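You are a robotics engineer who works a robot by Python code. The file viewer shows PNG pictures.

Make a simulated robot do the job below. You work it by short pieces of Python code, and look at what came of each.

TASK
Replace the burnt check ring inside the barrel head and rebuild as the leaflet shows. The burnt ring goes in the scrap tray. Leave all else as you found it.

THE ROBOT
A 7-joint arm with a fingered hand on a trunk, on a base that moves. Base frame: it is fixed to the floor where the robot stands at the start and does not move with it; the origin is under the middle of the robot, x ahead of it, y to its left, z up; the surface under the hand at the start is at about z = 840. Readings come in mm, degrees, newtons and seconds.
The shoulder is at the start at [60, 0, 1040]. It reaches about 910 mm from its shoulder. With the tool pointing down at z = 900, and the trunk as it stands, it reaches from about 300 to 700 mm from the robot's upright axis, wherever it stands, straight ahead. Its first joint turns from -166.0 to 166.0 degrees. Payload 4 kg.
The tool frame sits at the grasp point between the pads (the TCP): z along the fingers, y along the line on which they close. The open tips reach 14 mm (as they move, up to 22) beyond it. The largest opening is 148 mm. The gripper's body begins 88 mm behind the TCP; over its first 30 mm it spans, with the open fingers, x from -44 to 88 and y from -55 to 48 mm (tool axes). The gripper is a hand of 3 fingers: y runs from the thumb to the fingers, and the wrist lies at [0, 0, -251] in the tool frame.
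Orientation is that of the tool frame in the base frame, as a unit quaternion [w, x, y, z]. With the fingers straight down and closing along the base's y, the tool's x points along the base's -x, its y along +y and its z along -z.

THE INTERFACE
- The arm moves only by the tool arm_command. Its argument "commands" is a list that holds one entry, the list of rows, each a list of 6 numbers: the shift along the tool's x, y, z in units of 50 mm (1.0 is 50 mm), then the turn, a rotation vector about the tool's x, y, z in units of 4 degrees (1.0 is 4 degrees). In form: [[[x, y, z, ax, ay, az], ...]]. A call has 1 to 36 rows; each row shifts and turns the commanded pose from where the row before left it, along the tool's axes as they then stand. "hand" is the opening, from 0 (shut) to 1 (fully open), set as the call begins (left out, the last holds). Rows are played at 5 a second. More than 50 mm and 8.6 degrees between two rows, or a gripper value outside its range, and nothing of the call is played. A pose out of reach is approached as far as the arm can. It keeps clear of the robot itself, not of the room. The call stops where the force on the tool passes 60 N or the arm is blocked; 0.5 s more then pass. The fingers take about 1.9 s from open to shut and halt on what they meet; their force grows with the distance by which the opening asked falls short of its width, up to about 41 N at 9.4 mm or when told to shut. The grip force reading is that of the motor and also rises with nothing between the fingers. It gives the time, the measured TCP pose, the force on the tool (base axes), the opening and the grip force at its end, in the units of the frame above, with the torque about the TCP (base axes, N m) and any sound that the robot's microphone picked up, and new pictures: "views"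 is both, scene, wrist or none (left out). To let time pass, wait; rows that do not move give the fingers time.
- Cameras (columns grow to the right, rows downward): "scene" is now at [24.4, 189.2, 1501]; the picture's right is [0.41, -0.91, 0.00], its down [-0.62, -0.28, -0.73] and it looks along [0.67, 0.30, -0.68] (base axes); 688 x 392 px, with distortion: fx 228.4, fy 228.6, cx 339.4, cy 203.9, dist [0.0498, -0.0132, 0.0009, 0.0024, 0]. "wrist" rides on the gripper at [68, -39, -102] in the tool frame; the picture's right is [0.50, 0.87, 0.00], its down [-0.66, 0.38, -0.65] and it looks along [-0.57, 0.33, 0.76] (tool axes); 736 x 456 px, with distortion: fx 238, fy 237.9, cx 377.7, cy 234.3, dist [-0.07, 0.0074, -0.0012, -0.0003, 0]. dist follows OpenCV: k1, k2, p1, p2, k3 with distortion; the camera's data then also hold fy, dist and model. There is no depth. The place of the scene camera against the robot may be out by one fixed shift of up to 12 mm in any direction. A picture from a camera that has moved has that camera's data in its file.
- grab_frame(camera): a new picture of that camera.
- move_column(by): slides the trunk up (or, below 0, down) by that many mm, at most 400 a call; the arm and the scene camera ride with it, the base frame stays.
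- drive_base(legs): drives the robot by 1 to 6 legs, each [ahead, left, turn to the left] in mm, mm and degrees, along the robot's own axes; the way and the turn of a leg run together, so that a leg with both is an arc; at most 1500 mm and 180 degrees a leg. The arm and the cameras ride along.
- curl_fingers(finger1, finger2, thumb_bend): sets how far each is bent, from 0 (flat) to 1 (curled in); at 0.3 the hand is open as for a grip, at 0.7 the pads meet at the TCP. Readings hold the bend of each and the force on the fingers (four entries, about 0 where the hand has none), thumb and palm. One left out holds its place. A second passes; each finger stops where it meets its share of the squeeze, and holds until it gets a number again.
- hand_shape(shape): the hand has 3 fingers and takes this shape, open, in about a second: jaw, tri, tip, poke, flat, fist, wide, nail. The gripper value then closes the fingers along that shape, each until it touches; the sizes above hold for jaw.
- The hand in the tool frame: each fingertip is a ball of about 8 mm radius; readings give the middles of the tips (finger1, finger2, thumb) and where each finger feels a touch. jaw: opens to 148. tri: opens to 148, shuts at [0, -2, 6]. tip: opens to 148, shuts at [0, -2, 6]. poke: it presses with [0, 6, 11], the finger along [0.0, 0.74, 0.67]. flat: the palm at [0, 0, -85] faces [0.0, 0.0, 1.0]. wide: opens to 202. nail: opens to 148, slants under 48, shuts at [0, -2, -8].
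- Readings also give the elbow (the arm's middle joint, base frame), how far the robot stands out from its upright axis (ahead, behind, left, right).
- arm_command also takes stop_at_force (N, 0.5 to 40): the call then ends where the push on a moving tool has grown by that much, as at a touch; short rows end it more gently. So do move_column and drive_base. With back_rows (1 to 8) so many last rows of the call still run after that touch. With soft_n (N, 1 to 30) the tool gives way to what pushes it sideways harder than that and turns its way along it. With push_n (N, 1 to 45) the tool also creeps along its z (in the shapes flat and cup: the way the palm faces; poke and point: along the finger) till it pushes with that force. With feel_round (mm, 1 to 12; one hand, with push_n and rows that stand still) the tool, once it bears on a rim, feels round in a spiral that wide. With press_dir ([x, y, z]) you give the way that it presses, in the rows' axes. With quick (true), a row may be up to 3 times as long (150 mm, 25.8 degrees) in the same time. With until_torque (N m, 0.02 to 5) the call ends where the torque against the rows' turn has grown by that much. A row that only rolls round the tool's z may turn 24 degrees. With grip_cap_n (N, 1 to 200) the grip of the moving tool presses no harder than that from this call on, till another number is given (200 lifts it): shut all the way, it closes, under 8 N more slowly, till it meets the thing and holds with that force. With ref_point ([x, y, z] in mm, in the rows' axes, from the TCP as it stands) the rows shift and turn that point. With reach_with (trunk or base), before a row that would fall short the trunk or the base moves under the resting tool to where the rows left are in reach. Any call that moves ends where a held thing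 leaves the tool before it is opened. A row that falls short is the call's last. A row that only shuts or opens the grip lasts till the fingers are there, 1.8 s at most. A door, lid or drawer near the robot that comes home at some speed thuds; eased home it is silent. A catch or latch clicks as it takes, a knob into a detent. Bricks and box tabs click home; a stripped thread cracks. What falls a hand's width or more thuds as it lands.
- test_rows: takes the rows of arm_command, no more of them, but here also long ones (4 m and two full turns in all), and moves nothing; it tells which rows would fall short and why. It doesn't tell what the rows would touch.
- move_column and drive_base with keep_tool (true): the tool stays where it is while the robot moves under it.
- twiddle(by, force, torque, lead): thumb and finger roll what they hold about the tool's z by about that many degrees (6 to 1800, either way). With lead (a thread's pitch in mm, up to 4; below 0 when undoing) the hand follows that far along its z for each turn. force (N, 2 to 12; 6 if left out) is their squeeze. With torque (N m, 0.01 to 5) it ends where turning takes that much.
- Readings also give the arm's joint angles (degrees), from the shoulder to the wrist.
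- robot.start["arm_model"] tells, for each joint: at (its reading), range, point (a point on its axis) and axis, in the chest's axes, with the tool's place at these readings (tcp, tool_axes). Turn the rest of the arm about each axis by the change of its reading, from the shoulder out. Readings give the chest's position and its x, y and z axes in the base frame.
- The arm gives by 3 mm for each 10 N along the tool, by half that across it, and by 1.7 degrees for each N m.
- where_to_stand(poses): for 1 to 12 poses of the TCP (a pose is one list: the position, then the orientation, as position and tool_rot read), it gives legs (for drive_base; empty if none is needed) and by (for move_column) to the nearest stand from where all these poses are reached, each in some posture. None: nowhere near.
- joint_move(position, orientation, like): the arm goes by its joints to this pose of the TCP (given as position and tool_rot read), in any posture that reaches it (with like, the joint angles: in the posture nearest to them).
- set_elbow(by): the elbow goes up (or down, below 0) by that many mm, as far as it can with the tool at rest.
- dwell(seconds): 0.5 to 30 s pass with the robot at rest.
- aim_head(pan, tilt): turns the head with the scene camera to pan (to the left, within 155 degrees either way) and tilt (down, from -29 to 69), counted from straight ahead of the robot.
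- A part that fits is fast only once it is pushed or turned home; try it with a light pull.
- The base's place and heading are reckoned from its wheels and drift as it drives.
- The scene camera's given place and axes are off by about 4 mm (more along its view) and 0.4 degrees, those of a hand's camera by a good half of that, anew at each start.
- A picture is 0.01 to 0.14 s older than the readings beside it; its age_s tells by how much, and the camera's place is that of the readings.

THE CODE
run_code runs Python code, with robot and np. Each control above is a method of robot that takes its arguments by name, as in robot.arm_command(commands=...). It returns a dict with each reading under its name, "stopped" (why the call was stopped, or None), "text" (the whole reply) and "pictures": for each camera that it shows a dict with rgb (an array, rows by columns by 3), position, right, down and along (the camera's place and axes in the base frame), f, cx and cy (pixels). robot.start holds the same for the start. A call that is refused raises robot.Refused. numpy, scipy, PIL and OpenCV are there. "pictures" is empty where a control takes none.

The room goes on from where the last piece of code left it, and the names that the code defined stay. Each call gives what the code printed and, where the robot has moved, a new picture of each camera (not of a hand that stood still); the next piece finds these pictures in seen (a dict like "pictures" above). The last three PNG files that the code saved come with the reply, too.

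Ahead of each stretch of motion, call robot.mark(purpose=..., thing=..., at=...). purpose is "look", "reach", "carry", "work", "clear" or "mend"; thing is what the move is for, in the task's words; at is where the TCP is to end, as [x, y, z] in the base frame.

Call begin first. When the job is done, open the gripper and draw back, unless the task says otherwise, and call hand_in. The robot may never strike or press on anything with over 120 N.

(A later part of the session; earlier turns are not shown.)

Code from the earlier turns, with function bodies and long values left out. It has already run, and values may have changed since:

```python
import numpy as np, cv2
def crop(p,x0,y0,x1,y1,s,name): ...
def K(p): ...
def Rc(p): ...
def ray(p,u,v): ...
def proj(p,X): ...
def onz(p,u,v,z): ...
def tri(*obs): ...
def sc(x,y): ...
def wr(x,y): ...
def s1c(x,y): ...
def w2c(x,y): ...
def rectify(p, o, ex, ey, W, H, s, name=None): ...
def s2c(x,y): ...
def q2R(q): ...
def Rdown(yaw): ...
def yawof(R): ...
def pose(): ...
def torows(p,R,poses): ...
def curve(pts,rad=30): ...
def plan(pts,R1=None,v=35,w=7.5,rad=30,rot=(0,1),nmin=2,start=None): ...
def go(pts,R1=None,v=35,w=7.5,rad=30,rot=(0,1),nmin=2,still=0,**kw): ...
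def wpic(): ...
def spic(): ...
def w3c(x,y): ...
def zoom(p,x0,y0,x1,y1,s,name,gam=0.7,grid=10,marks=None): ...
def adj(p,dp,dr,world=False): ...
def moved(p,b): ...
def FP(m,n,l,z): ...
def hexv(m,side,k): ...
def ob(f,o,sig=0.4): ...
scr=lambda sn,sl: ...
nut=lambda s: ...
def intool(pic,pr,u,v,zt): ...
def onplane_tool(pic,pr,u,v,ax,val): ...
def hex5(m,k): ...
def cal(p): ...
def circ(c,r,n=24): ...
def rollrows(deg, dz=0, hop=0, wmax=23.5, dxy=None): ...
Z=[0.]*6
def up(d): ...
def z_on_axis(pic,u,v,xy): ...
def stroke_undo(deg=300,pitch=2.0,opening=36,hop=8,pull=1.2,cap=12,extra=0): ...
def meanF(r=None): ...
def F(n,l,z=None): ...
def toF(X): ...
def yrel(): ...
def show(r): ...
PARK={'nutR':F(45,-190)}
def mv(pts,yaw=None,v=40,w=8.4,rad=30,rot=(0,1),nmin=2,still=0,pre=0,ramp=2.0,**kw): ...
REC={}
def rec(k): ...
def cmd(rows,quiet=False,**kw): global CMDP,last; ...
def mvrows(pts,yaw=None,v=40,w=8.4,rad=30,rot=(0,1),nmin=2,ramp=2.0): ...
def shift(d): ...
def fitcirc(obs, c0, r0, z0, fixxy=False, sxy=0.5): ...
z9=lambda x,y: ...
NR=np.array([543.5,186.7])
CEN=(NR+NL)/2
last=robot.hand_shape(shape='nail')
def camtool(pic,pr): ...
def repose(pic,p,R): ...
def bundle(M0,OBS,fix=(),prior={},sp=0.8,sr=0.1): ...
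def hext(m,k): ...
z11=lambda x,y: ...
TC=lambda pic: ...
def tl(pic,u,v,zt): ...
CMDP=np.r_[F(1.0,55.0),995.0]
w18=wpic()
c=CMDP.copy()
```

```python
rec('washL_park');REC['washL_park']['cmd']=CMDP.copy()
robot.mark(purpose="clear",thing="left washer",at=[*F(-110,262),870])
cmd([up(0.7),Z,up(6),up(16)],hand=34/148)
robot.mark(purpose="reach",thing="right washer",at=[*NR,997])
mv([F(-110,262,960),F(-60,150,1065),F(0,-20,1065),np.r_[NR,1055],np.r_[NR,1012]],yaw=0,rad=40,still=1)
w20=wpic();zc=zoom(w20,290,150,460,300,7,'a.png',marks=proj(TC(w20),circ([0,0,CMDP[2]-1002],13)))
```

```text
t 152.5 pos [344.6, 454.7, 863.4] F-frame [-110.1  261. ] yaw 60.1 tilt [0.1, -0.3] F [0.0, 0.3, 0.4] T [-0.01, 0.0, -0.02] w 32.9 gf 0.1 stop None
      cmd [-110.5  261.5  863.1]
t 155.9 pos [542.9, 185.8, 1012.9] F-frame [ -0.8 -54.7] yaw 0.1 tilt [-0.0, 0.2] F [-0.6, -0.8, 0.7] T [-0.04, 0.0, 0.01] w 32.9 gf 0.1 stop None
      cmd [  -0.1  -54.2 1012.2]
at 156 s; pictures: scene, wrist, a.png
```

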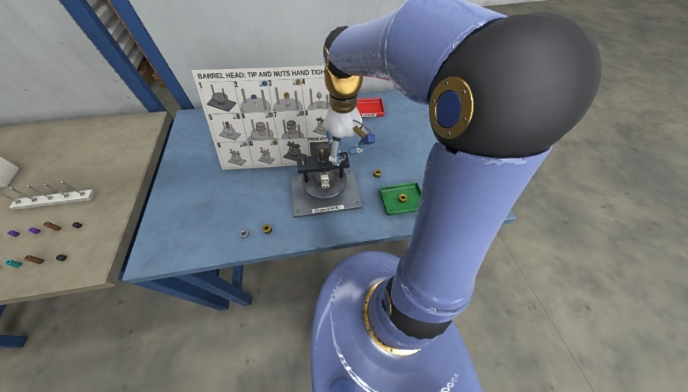

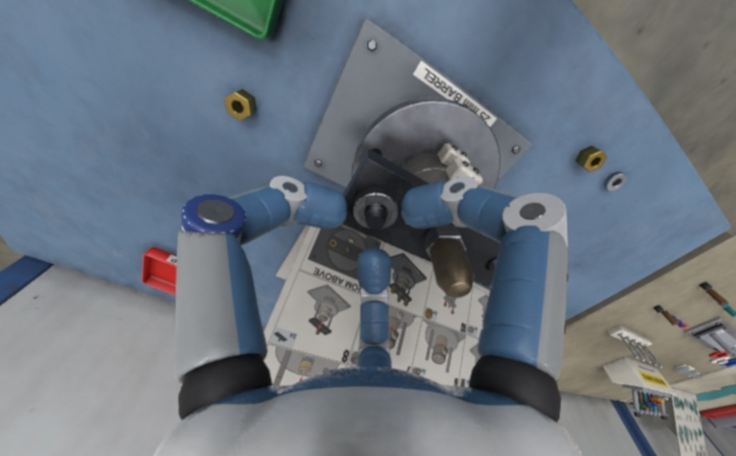

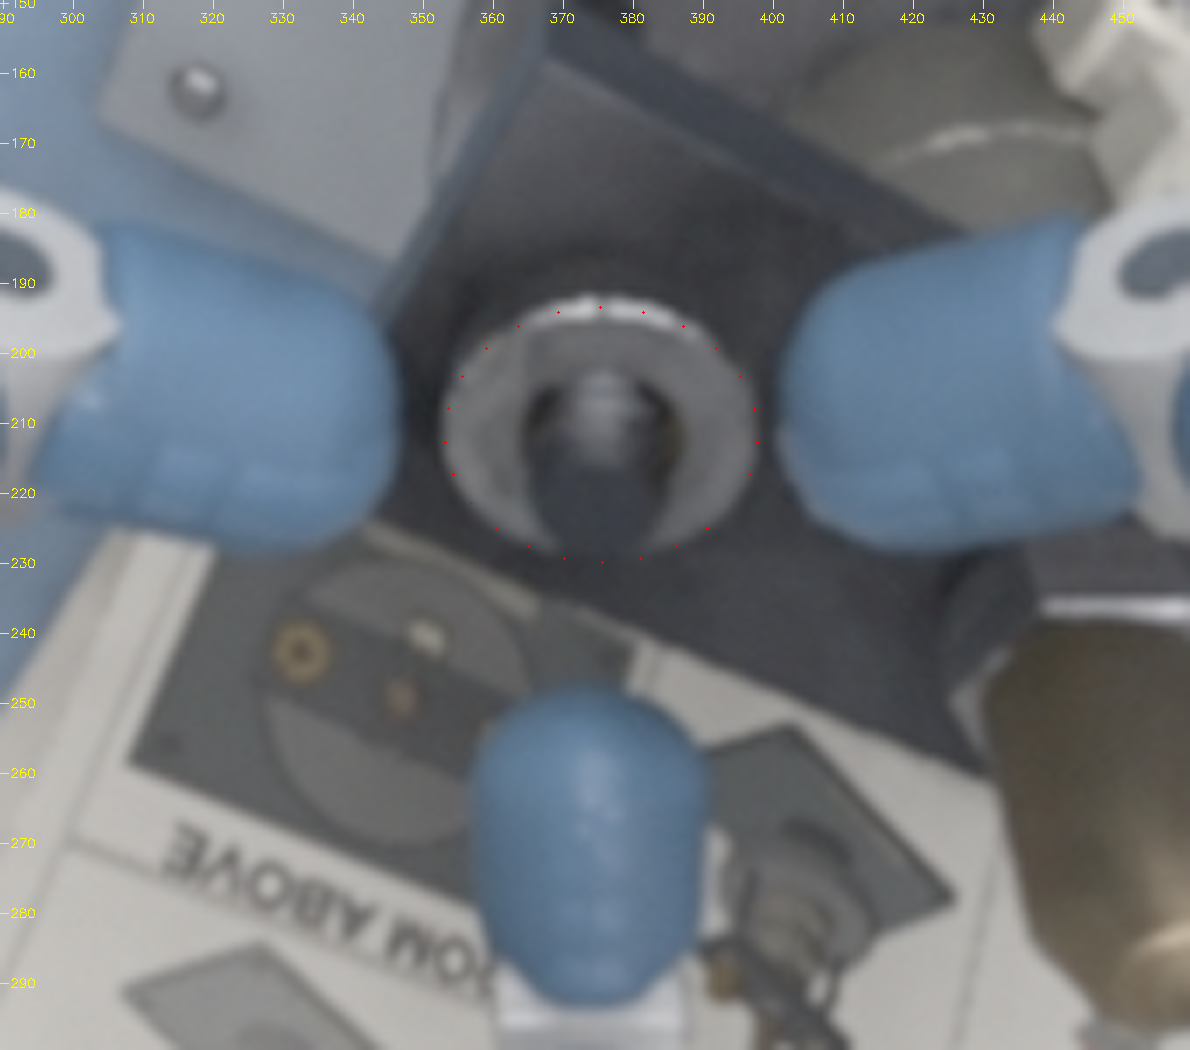

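```python
mv([np.r_[NR,996.0]],v=8)
cmd([Z]*2,hand=0,grip_cap_n=6);print(last['fingertips'],last['finger forces'])
PARK['washR']=F(45,-265)
robot.mark(purpose="carry",thing="right washer",at=[*PARK['washR'],841])
cmd([up(2),up(4),Z]);print(last['fingertips'],last['finger forces'])
w21=wpic();zc=zoom(w21,290,150,460,300,7,'a.png')
```

```text
t 157.1 pos [545.3, 188.2, 995.7] F-frame [  2.2 -53.2] yaw 0.1 tilt [-0.1, -0.2] F [-0.1, -0.3, 0.5] T [0.0, -0.02, 0.0] w 33.3 gf 0.1 stop None
    touch: [-, [-17.0, 11.4, 0.3], -]
      cmd [  0.6 -53.8 995.9]
t 158.3 pos [545.2, 188.0, 995.5] F-frame [  2.1 -53.3] yaw 0.1 tilt [-0.0, -0.5] F [0.07, 0.35, 0.61] T [-0.03, 0.02, 0.01] w 21.9 gf 4.6 stop None
    touch: [[12.7, 7.0, -7.8], [-9.1, 5.9, -7.5], [2.2, -13.5, -8.3]]
      cmd [  1.  -53.7 995.8]
[[17.4, 9.0, -7.4], [-14.7, 8.4, -8.4], [-0.3, -18.7, -8.9]] [3.4, 2.9, 0.0, 0.0, 2.4, 0.0]
t 159.1 pos [544.2, 186.9, 1001.0] F-frame [  0.8 -54.1] yaw 0.1 tilt [-0.0, -0.5] F [-0.2, 0.0, 0.5] T [0.0, 0.02, -0.03] w 21.9 gf 5.1 stop None
    touch: [[11.4, 6.5, -7.4], [-8.3, 6.6, -7.8], [2.0, -12.8, -7.5]]
      cmd [   1.   -53.8 1001.6]
[[17.4, 9.0, -7.4], [-14.5, 8.2, -9.6], [-0.3, -18.7, -8.9]] [3.7, 2.9, 0.0, 0.1, 2.3, 0.0]
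at 159 s; pictures: scene, wrist, a.png
```

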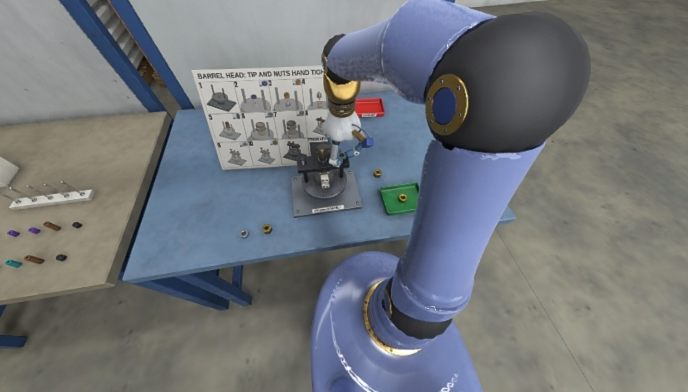

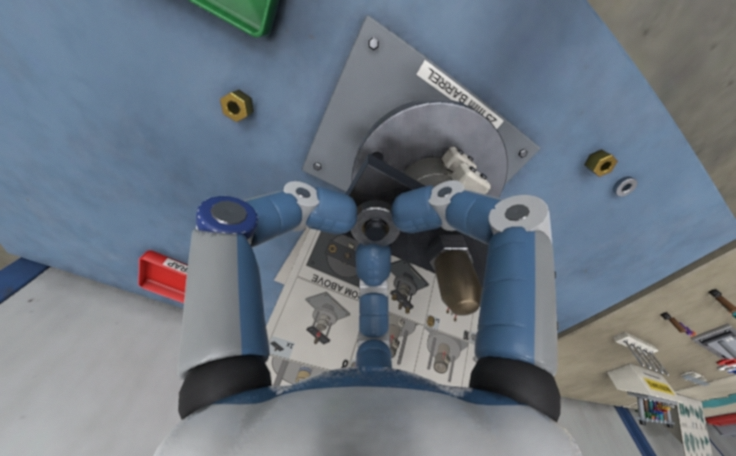

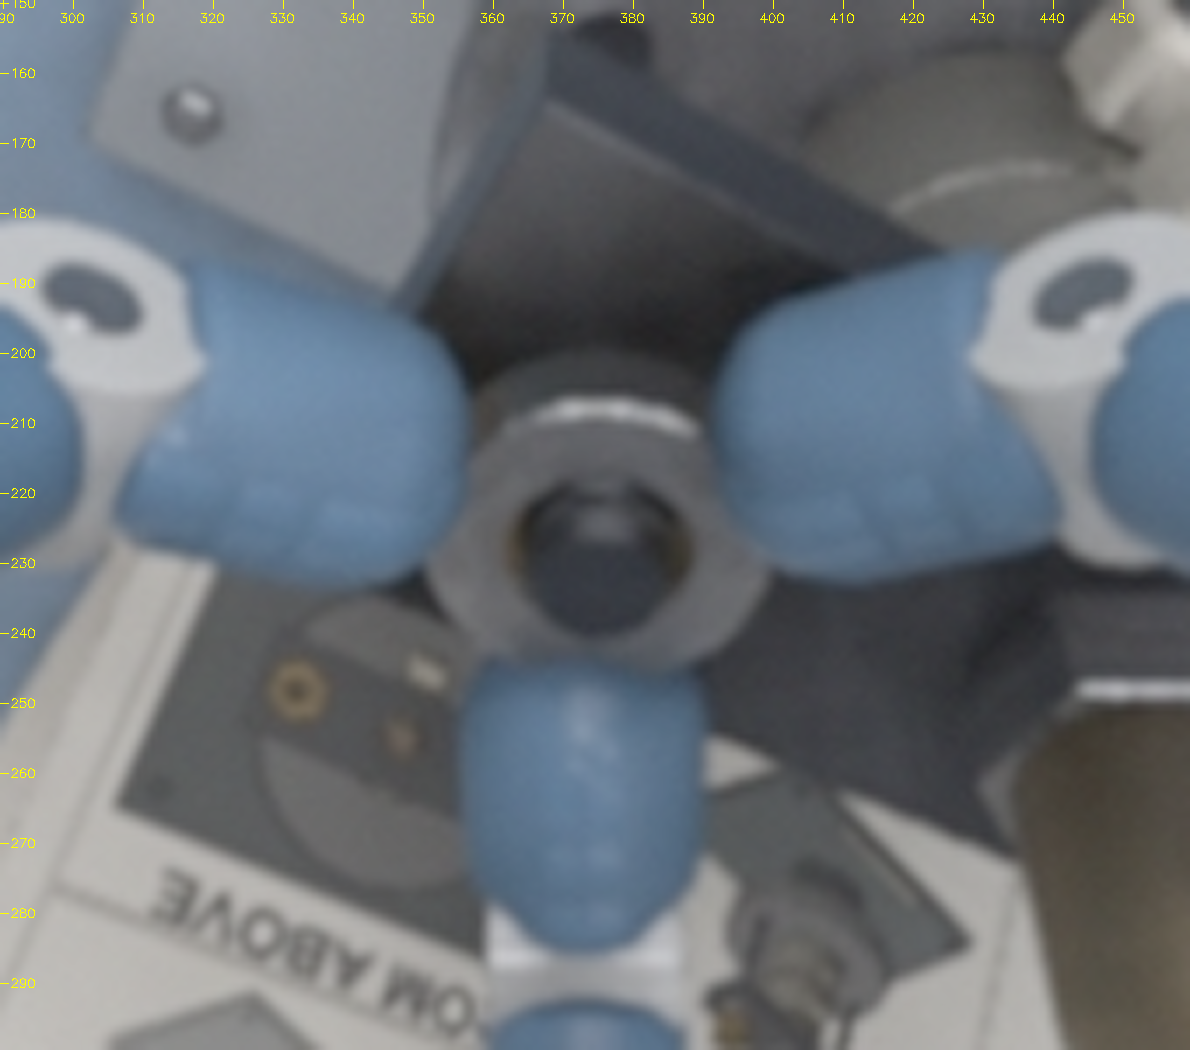

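```python
rec('washR_free');REC['washR_free']['cmd']=CMDP.copy()
PARK['washR']=F(65,-265)
robot.mark(purpose="carry",thing="right washer",at=[*PARK['washR'],841])
c=CMDP.copy()
mv([c+[0,0,40],F(40,-180,1035),F(65,-265,960),F(65,-265,847)],yaw=0,rad=25,v=32)
if not last['stopped']:
    cmd([up(-2.5)]*5,stop_at_force=2)
    w22=wpic();zc=zoom(w22,290,150,460,300,7,'a.png')
s22=spic();zoom(s22,285,135,375,225,12,'b.png')
```

```text
t 162.5 pos [667.3, 4.3, 846.7] F-frame [  64. -265.] yaw 0.1 tilt [-0.0, 0.1] F [-0.1, -0.7, -0.5] T [-0.03, -0.01, 0.01] w 22.1 gf 5.9 stop None
    touch: [[12.0, 7.4, -8.2], [-8.7, 6.9, -7.9], [2.2, -13.2, -9.1]]
      cmd [  64.8 -265.   846.9]
t 163.9 pos [668.9, 5.0, 838.7] F-frame [  65.8 -264.8] yaw -0.1 tilt [-0.0, 0.1] F [-0.9, 0.3, 0.2] T [0.01, -0.02, 0.01] w 22.7 gf 6.5 stop stopped in row 5: the force on the tool changed by as much as was asked; the commanded pose now lies on the row's line, as far along as the tool got
    touch: [[10.7, 6.7, -9.4], [-9.9, 6.9, -6.6], [2.4, -13.1, -9.0]]
    stopped in row 5: the force on the tool changed by as much as was asked; the commanded pose now lies on the row's line, as far along as the tool got
      cmd [  64.8 -265.   838.7]
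at 164 s; pictures: scene, wrist, a.png, b.png
```

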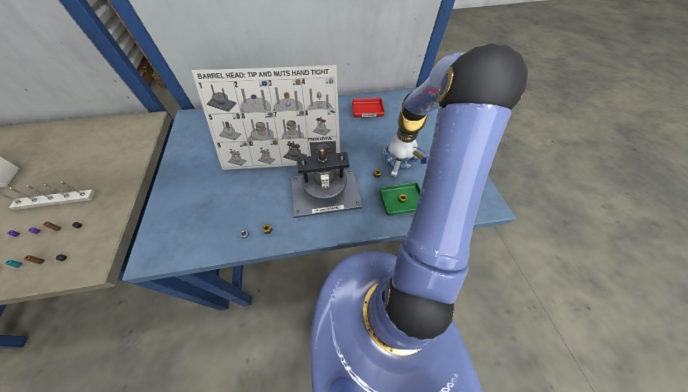

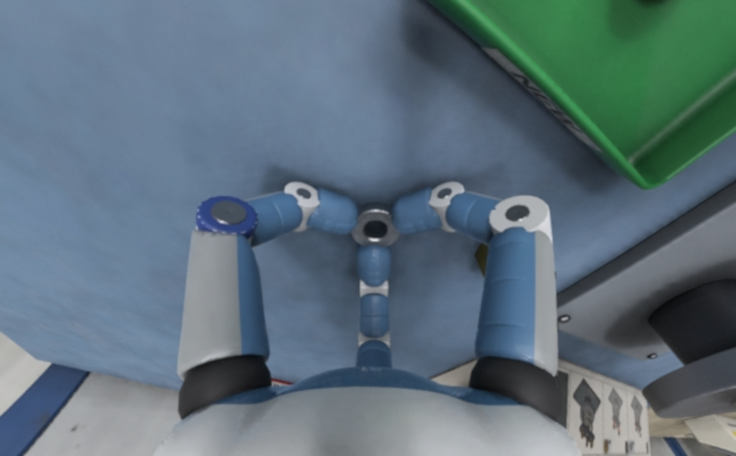

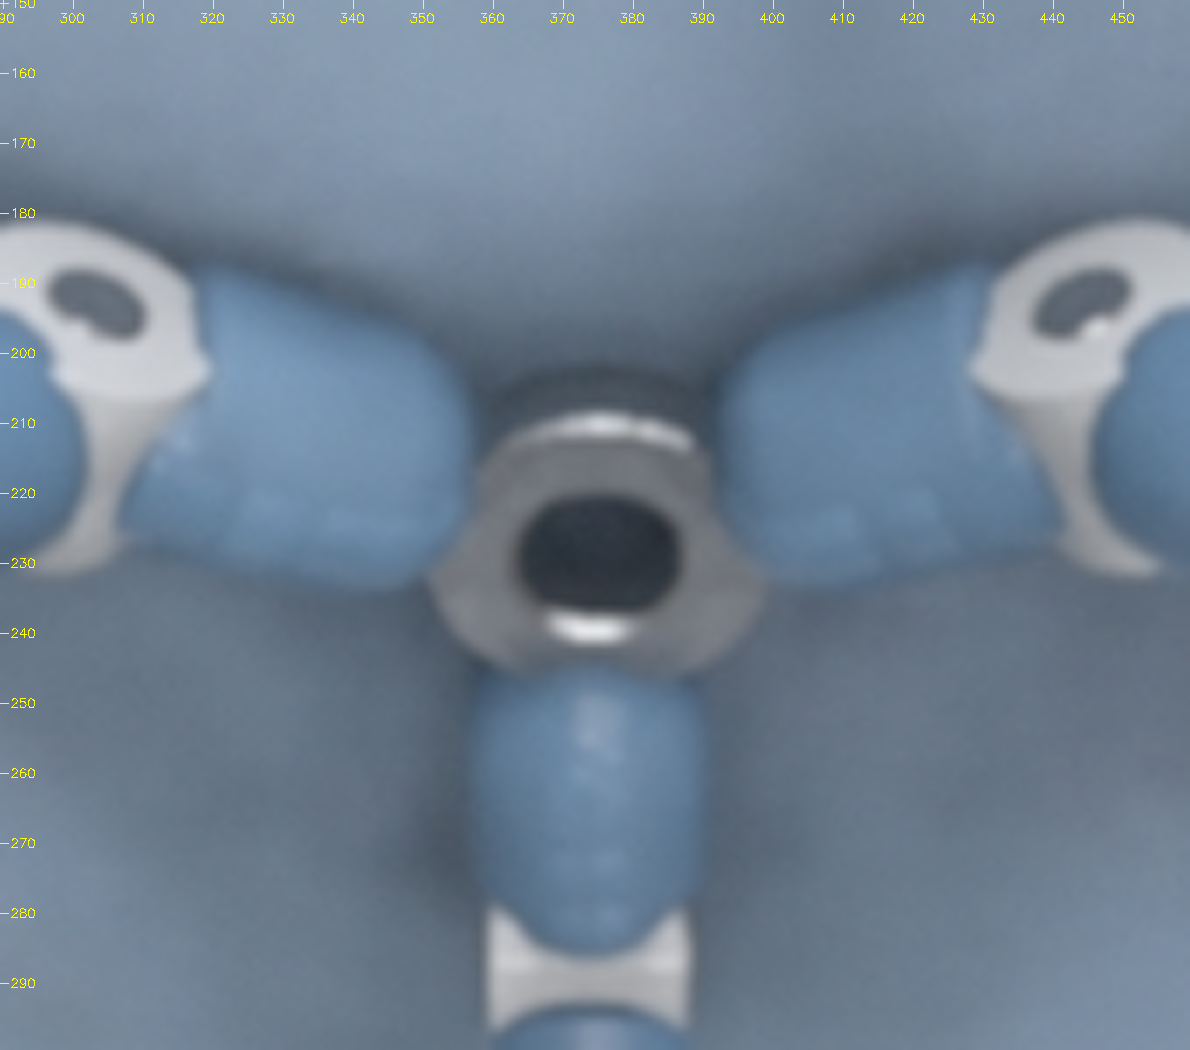

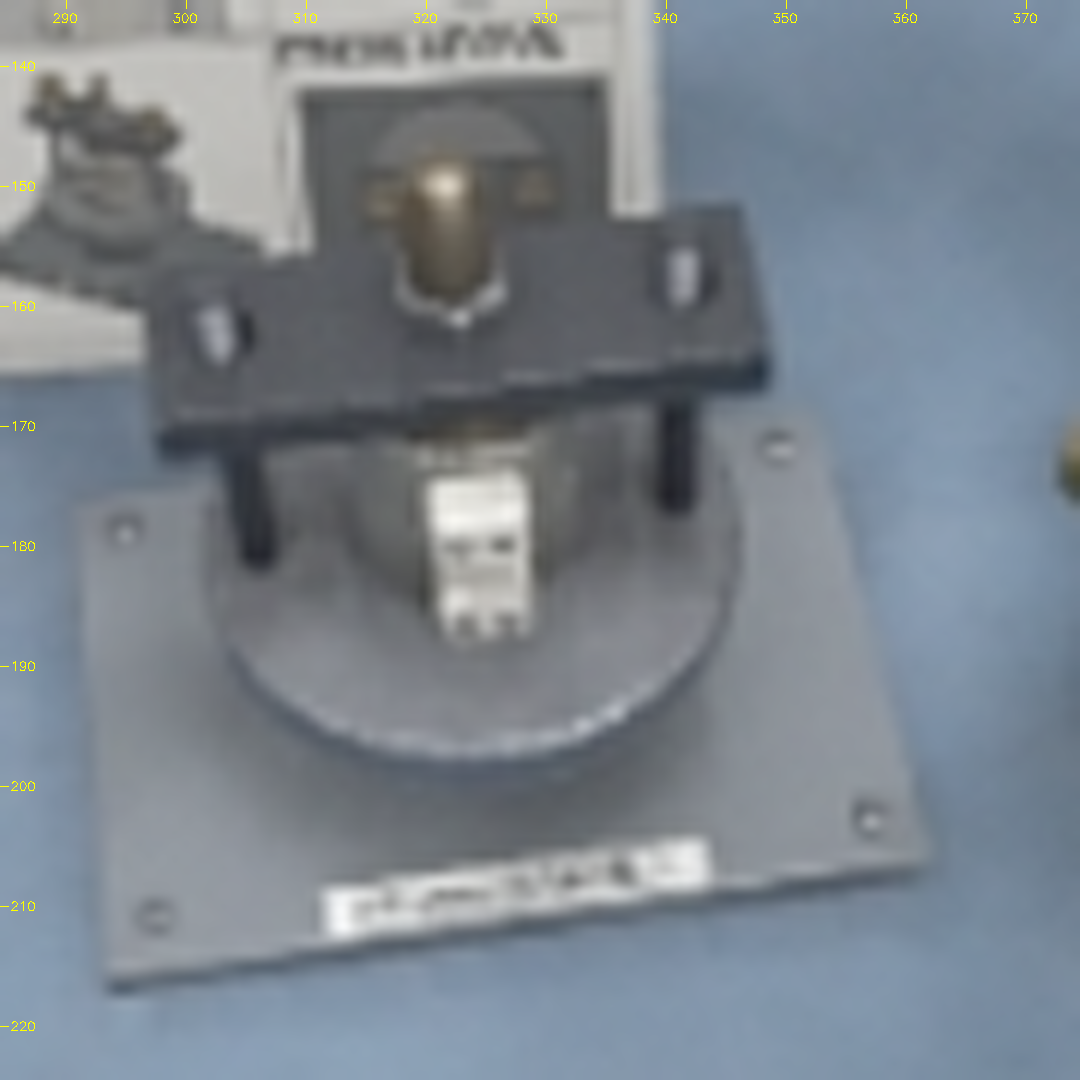

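```python
def rec(k): REC[k]=dict(p=pose()[0],cmd=CMDP.copy(),yaw=yrel(),tips=np.array(last['fingertips']),w=last['width'],pic=wpic(),R=pose()[1])
rec('washR_park')
robot.mark(purpose="clear",thing="right washer",at=[*F(65,-265),920])
cmd([up(0.7),Z,up(6),up(20),up(32),up(22)],hand=34/148)
robot.mark(purpose="reach",thing="clamp plate",at=[*CEN,1020])
last=robot.hand_shape(shape='tip');show(last)
mv([F(65,-265,1000),F(30,-130,1075),F(0,0,1075),F(0,0,1050)],yaw=-30,rad=40,v=32,hand=40/148,still=1)
w23=wpic();zc=zoom(w23,250,130,500,290,5,'a.png',marks=proj(TC(w23),np.vstack([circ([0,0,CMDP[2]-1037],5),circ([0,0,CMDP[2]-1006],10)])))
```

```text
t 166.4 pos [668.6, 2.3, 917.3] F-frame [  64.7 -267.3] yaw -0.1 tilt [0.1, 0.1] F [-0.3, 0.4, 0.5] T [0.0, -0.04, -0.01] w 33.7 gf 0.2 stop None
      cmd [  64.7 -265.7  918.9]
t 167.3 pos [667.9, 1.8, 916.1] F-frame [  63.9 -267.6] yaw -0.1 tilt [-0.0, 0.1] F [1.3, -0.2, 0.6] T [-0.01, 0.01, -0.04] w 144.1 gf 0.0 stop None
t 170.7 pos [527.7, 238.1, 1051.1] F-frame [ 0.3 -0.3] yaw -29.9 tilt [-0.2, 0.0] F [0.7, -0.8, 0.1] T [0.03, 0.01, 0.01] w 41.9 gf 0.0 stop None
      cmd [   0.1   -0.1 1050.3]
at 171 s; pictures: scene, wrist, a.png
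```

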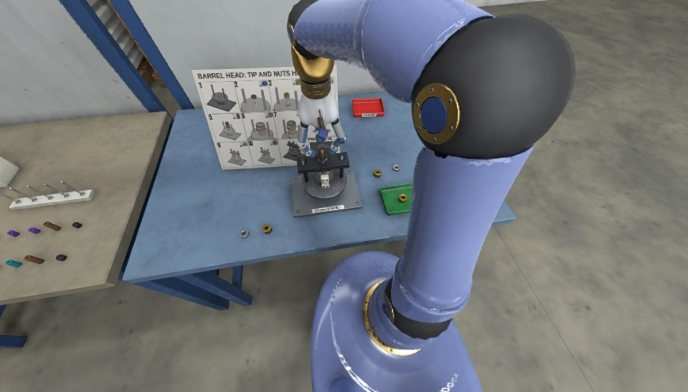

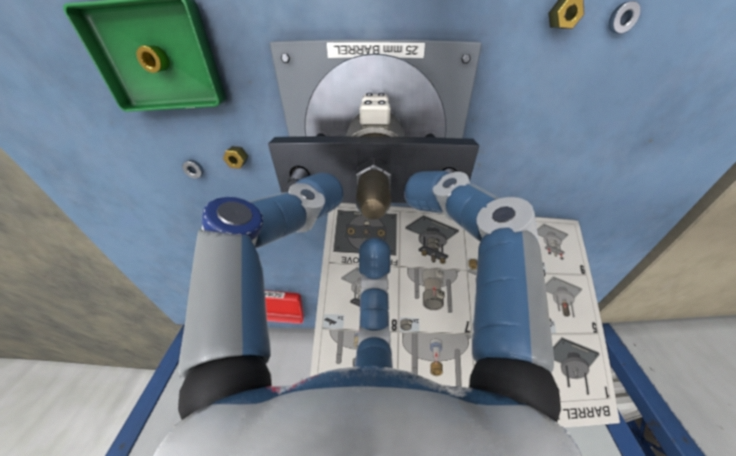

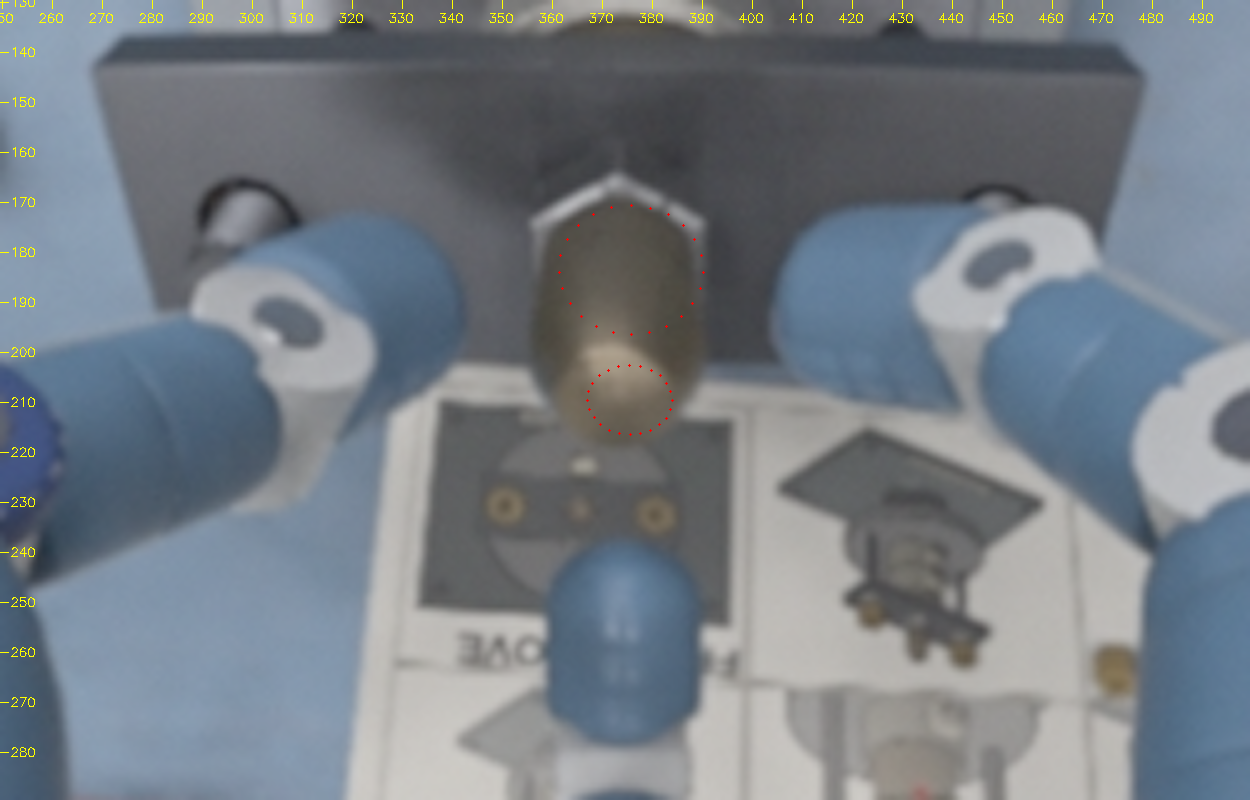

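```python
mv([F(0,-0.8,1019)],v=12)
cmd([Z],hand=0,grip_cap_n=28);print(last['fingertips'],last['finger forces'])
rec('plate_home')
PARK['plate']=F(160,-235)
robot.mark(purpose="carry",thing="clamp plate",at=[*PARK['plate'],877])
cmd([up(2),up(4)]+[up(5)]*7+[Z,Z],stop_at_force=14)
w24=wpic();zoom(w24,230,90,520,290,4,'a.png');zoom(spic(),285,115,375,205,12,'b.png')
```

```text
t 171.8 pos [529.7, 237.9, 1019.1] F-frame [ 2.1 -1.1] yaw -29.8 tilt [0.4, 0.2] F [-0.2, 0.1, 0.5] T [-0.03, 0.02, -0.03] w 41.9 gf 0.1 stop None
      cmd [   0.5   -0.9 1019. ]
t 173.3 pos [529.5, 237.9, 1019.4] F-frame [ 1.9 -1. ] yaw -29.8 tilt [0.4, 0.2] F [0.11, -0.18, 0.22] T [0.09, 0.1, 0.04] w 20.0 gf 19.4 stop None
    touch: [[11.5, 5.9, 12.2], [-10.1, 4.7, 5.6], [0.0, -10.6, 4.8]]
      cmd [   0.9   -0.9 1019.1]
[[12.5, 7.9, 5.5], [-14.7, 8.0, 4.7], [-0.3, -16.5, 4.4]] [17.8, 14.3, 0.0, 0.0, 14.9, 0.1]
t 174.8 pos [527.0, 238.1, 1023.4] F-frame [-0.4 -0.1] yaw -29.8 tilt [0.3, 0.3] F [-1.0, 2.6, -9.0] T [0.07, 0.0, -0.05] w 19.0 gf 28.2 stop stopped in row 5: the force on the tool changed by as much as was asked; the commanded pose now lies on the row's line, as far along as the tool got
    touch: [[12.1, 6.0, 11.1], [-8.5, 6.4, 7.0], [0.0, -8.6, 4.8]]
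    stopped in row 5: the force on the tool changed by as much as was asked; the commanded pose now lies on the row's line, as far along as the tool got
      cmd [   0.9   -0.9 1023.4]
at 175 s; pictures: scene, wrist, a.png, b.png
```

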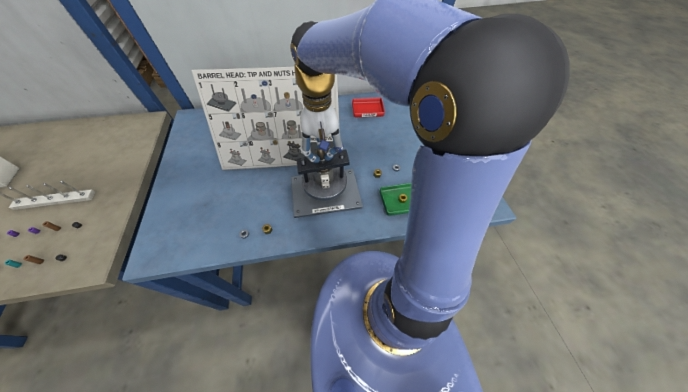

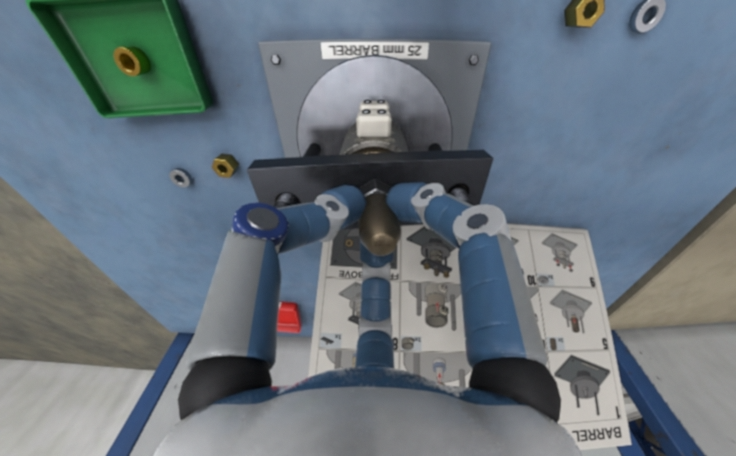

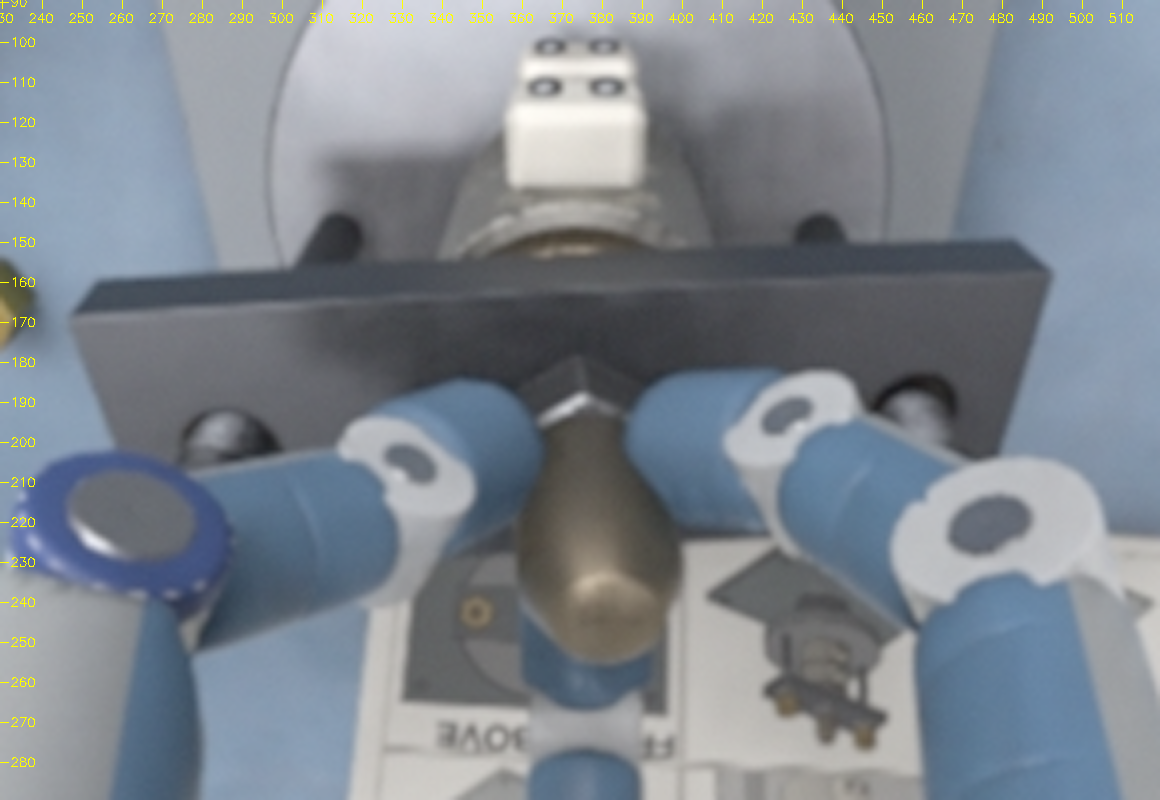

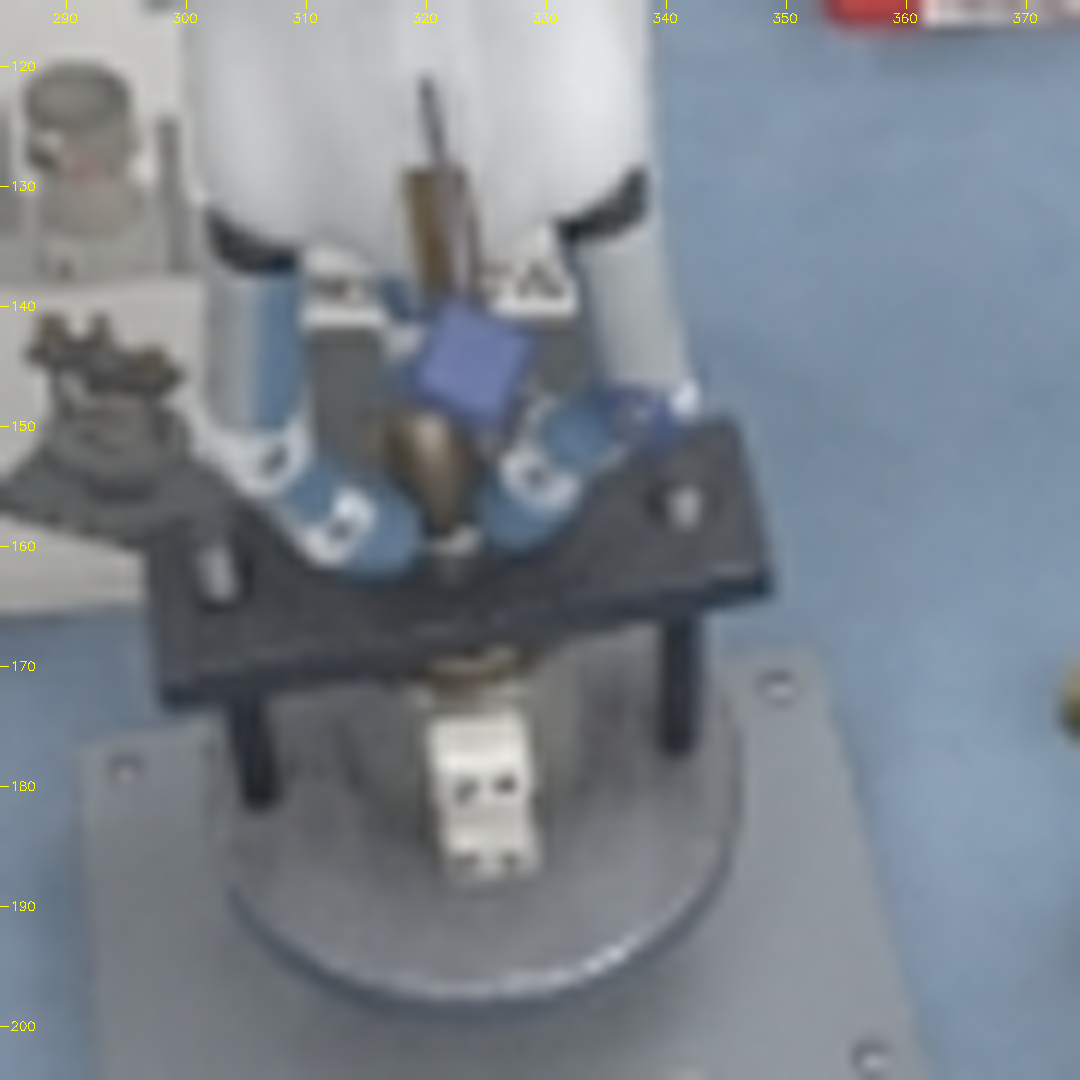

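```python
robot.mark(purpose="mend",thing="clamp plate",at=[*CEN,1026])
mv([F(0,-0.3,1018.5)],v=3,still=1)
cmd([Z,Z,Z,up(3),up(4)],hand=32/148)
w25=wpic();zoom(w25,230,90,520,290,4,'a.png')
cmd([Z],hand=0,grip_cap_n=28);print(last['fingertips'],last['finger forces'])
w26=wpic();zoom(w26,230,90,520,290,4,'b.png')
```

```text
t 175.7 pos [526.7, 236.8, 1022.4] F-frame [-1.1 -1.2] yaw -29.8 tilt [-0.1, 0.0] F [0.7, 2.0, -2.1] T [0.22, 0.07, -0.05] w 19.1 gf 25.4 stop None
    touch: [[11.8, 5.8, 11.5], [-9.1, 6.8, 7.1], [0.2, -9.9, 4.9]]
      cmd [   0.    -0.3 1018.5]
t 178.0 pos [525.7, 238.1, 1029.5] F-frame [-1.6  0.3] yaw -29.8 tilt [-0.3, -0.4] F [-1.2, 0.2, 0.1] T [-0.03, -0.02, -0.01] w 32.3 gf 0.1 stop None
      cmd [  -0.4   -0.2 1026.5]
t 179.1 pos [525.9, 238.0, 1029.4] F-frame [-1.5  0.1] yaw -29.8 tilt [-0.3, -0.4] F [0.22, 0.15, 0.34] T [0.01, -0.05, 0.03] w 17.5 gf 19.5 stop None
    touch: [[9.1, 5.2, 5.7], [-10.2, 4.7, 5.4], [0.2, -11.4, 5.4]]
      cmd [  -0.7   -0.1 1027.2]
[[12.9, 7.5, 5.8], [-14.2, 9.1, 6.0], [-0.4, -17.2, 5.9]] [8.0, 9.0, 0.1, 0.0, 9.2, 0.0]
at 179 s; pictures: scene, wrist, a.png, b.png
```

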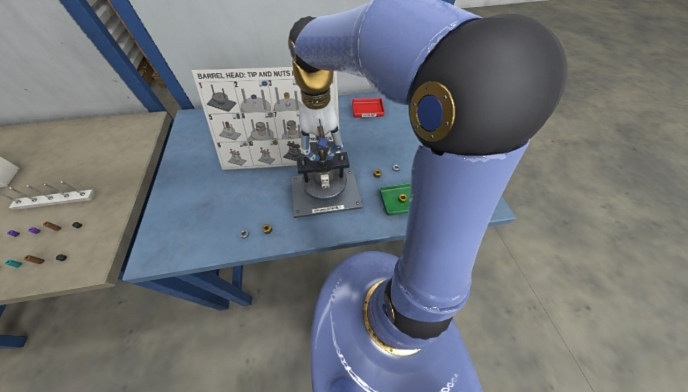

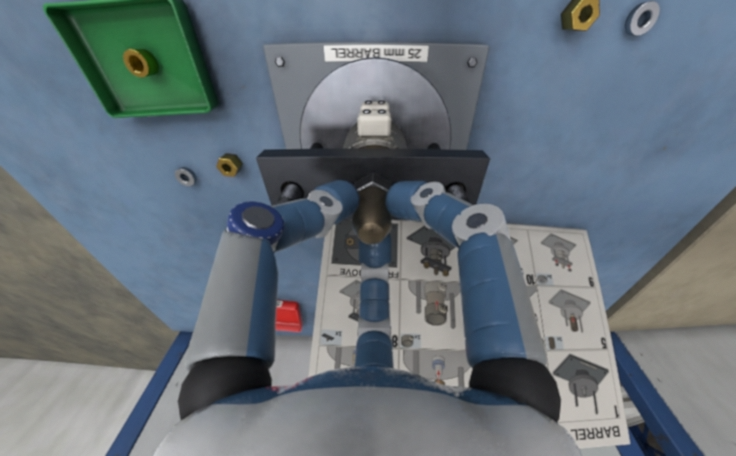

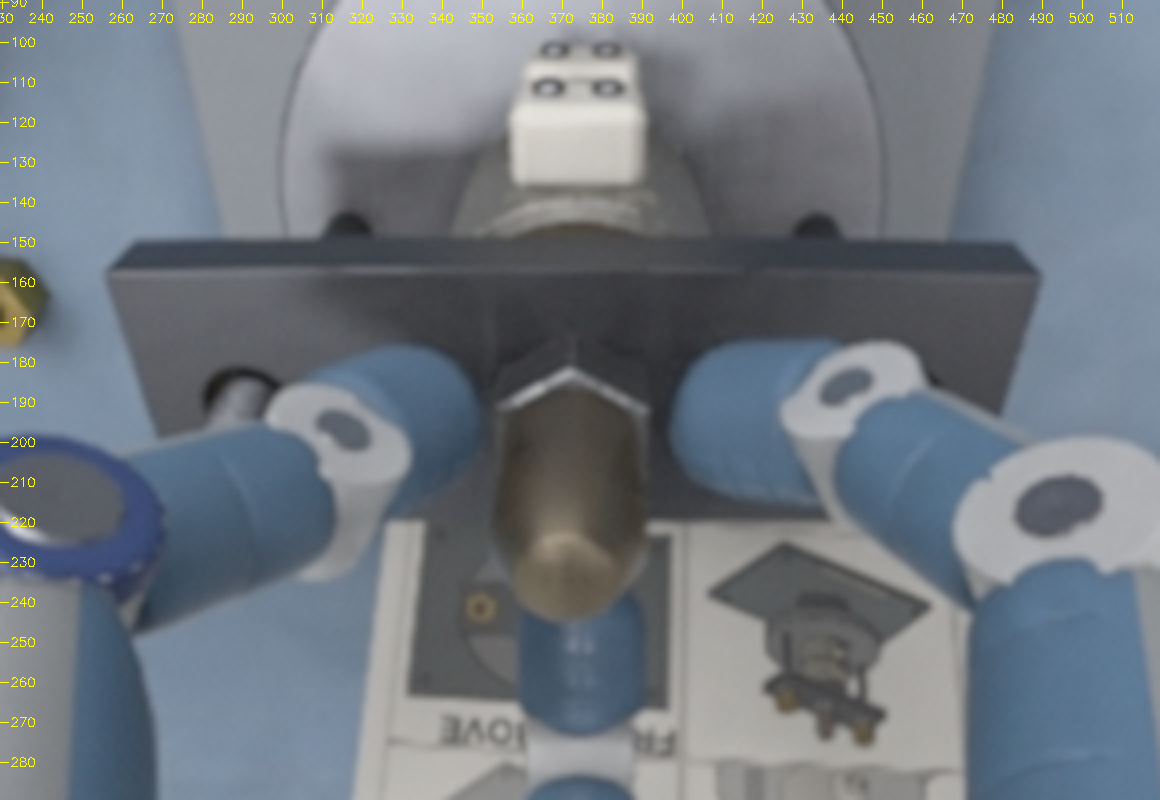

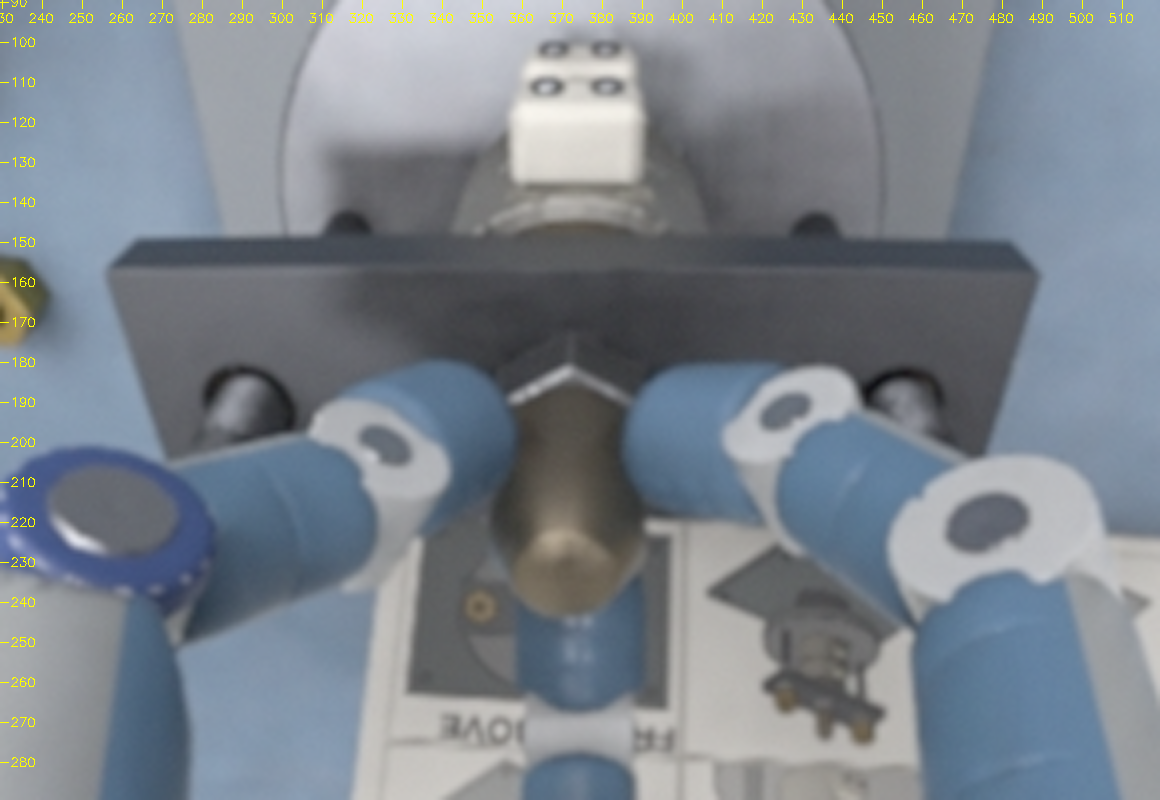

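```python
CMDP=np.r_[F(-1.0,0.0),1029.3]
rec('plate_home')
robot.mark(purpose="carry",thing="clamp plate",at=[*PARK['plate'],887])
cmd([Z,Z,up(2),up(3)]+[up(5)]*8+[Z,Z],stop_at_force=22);print(last['fingertips'],last['finger forces'])
w27=wpic();zoom(w27,230,90,520,290,4,'a.png');zoom(spic(),285,115,375,205,12,'b.png')
```

```text
t 182.0 pos [526.3, 240.2, 1073.8] F-frame [-0.4  2.1] yaw -29.8 tilt [-0.3, -0.4] F [0.17, 0.1, -8.34] T [0.03, 0.0, -0.03] w 18.4 gf 28.5 stop None
    touch: [[8.3, 4.8, 4.5], [-10.9, 4.7, 5.6], [0.2, -12.4, 4.4]]
      cmd [  -0.7    0.3 1074.3]
[[12.4, 8.6, 4.4], [-12.9, 8.5, 4.9], [-0.3, -16.5, 5.0]] [22.8, 24.4, 0.1, 0.0, 25.5, 0.0]
at 182 s; pictures: scene, wrist, a.png, b.png
```

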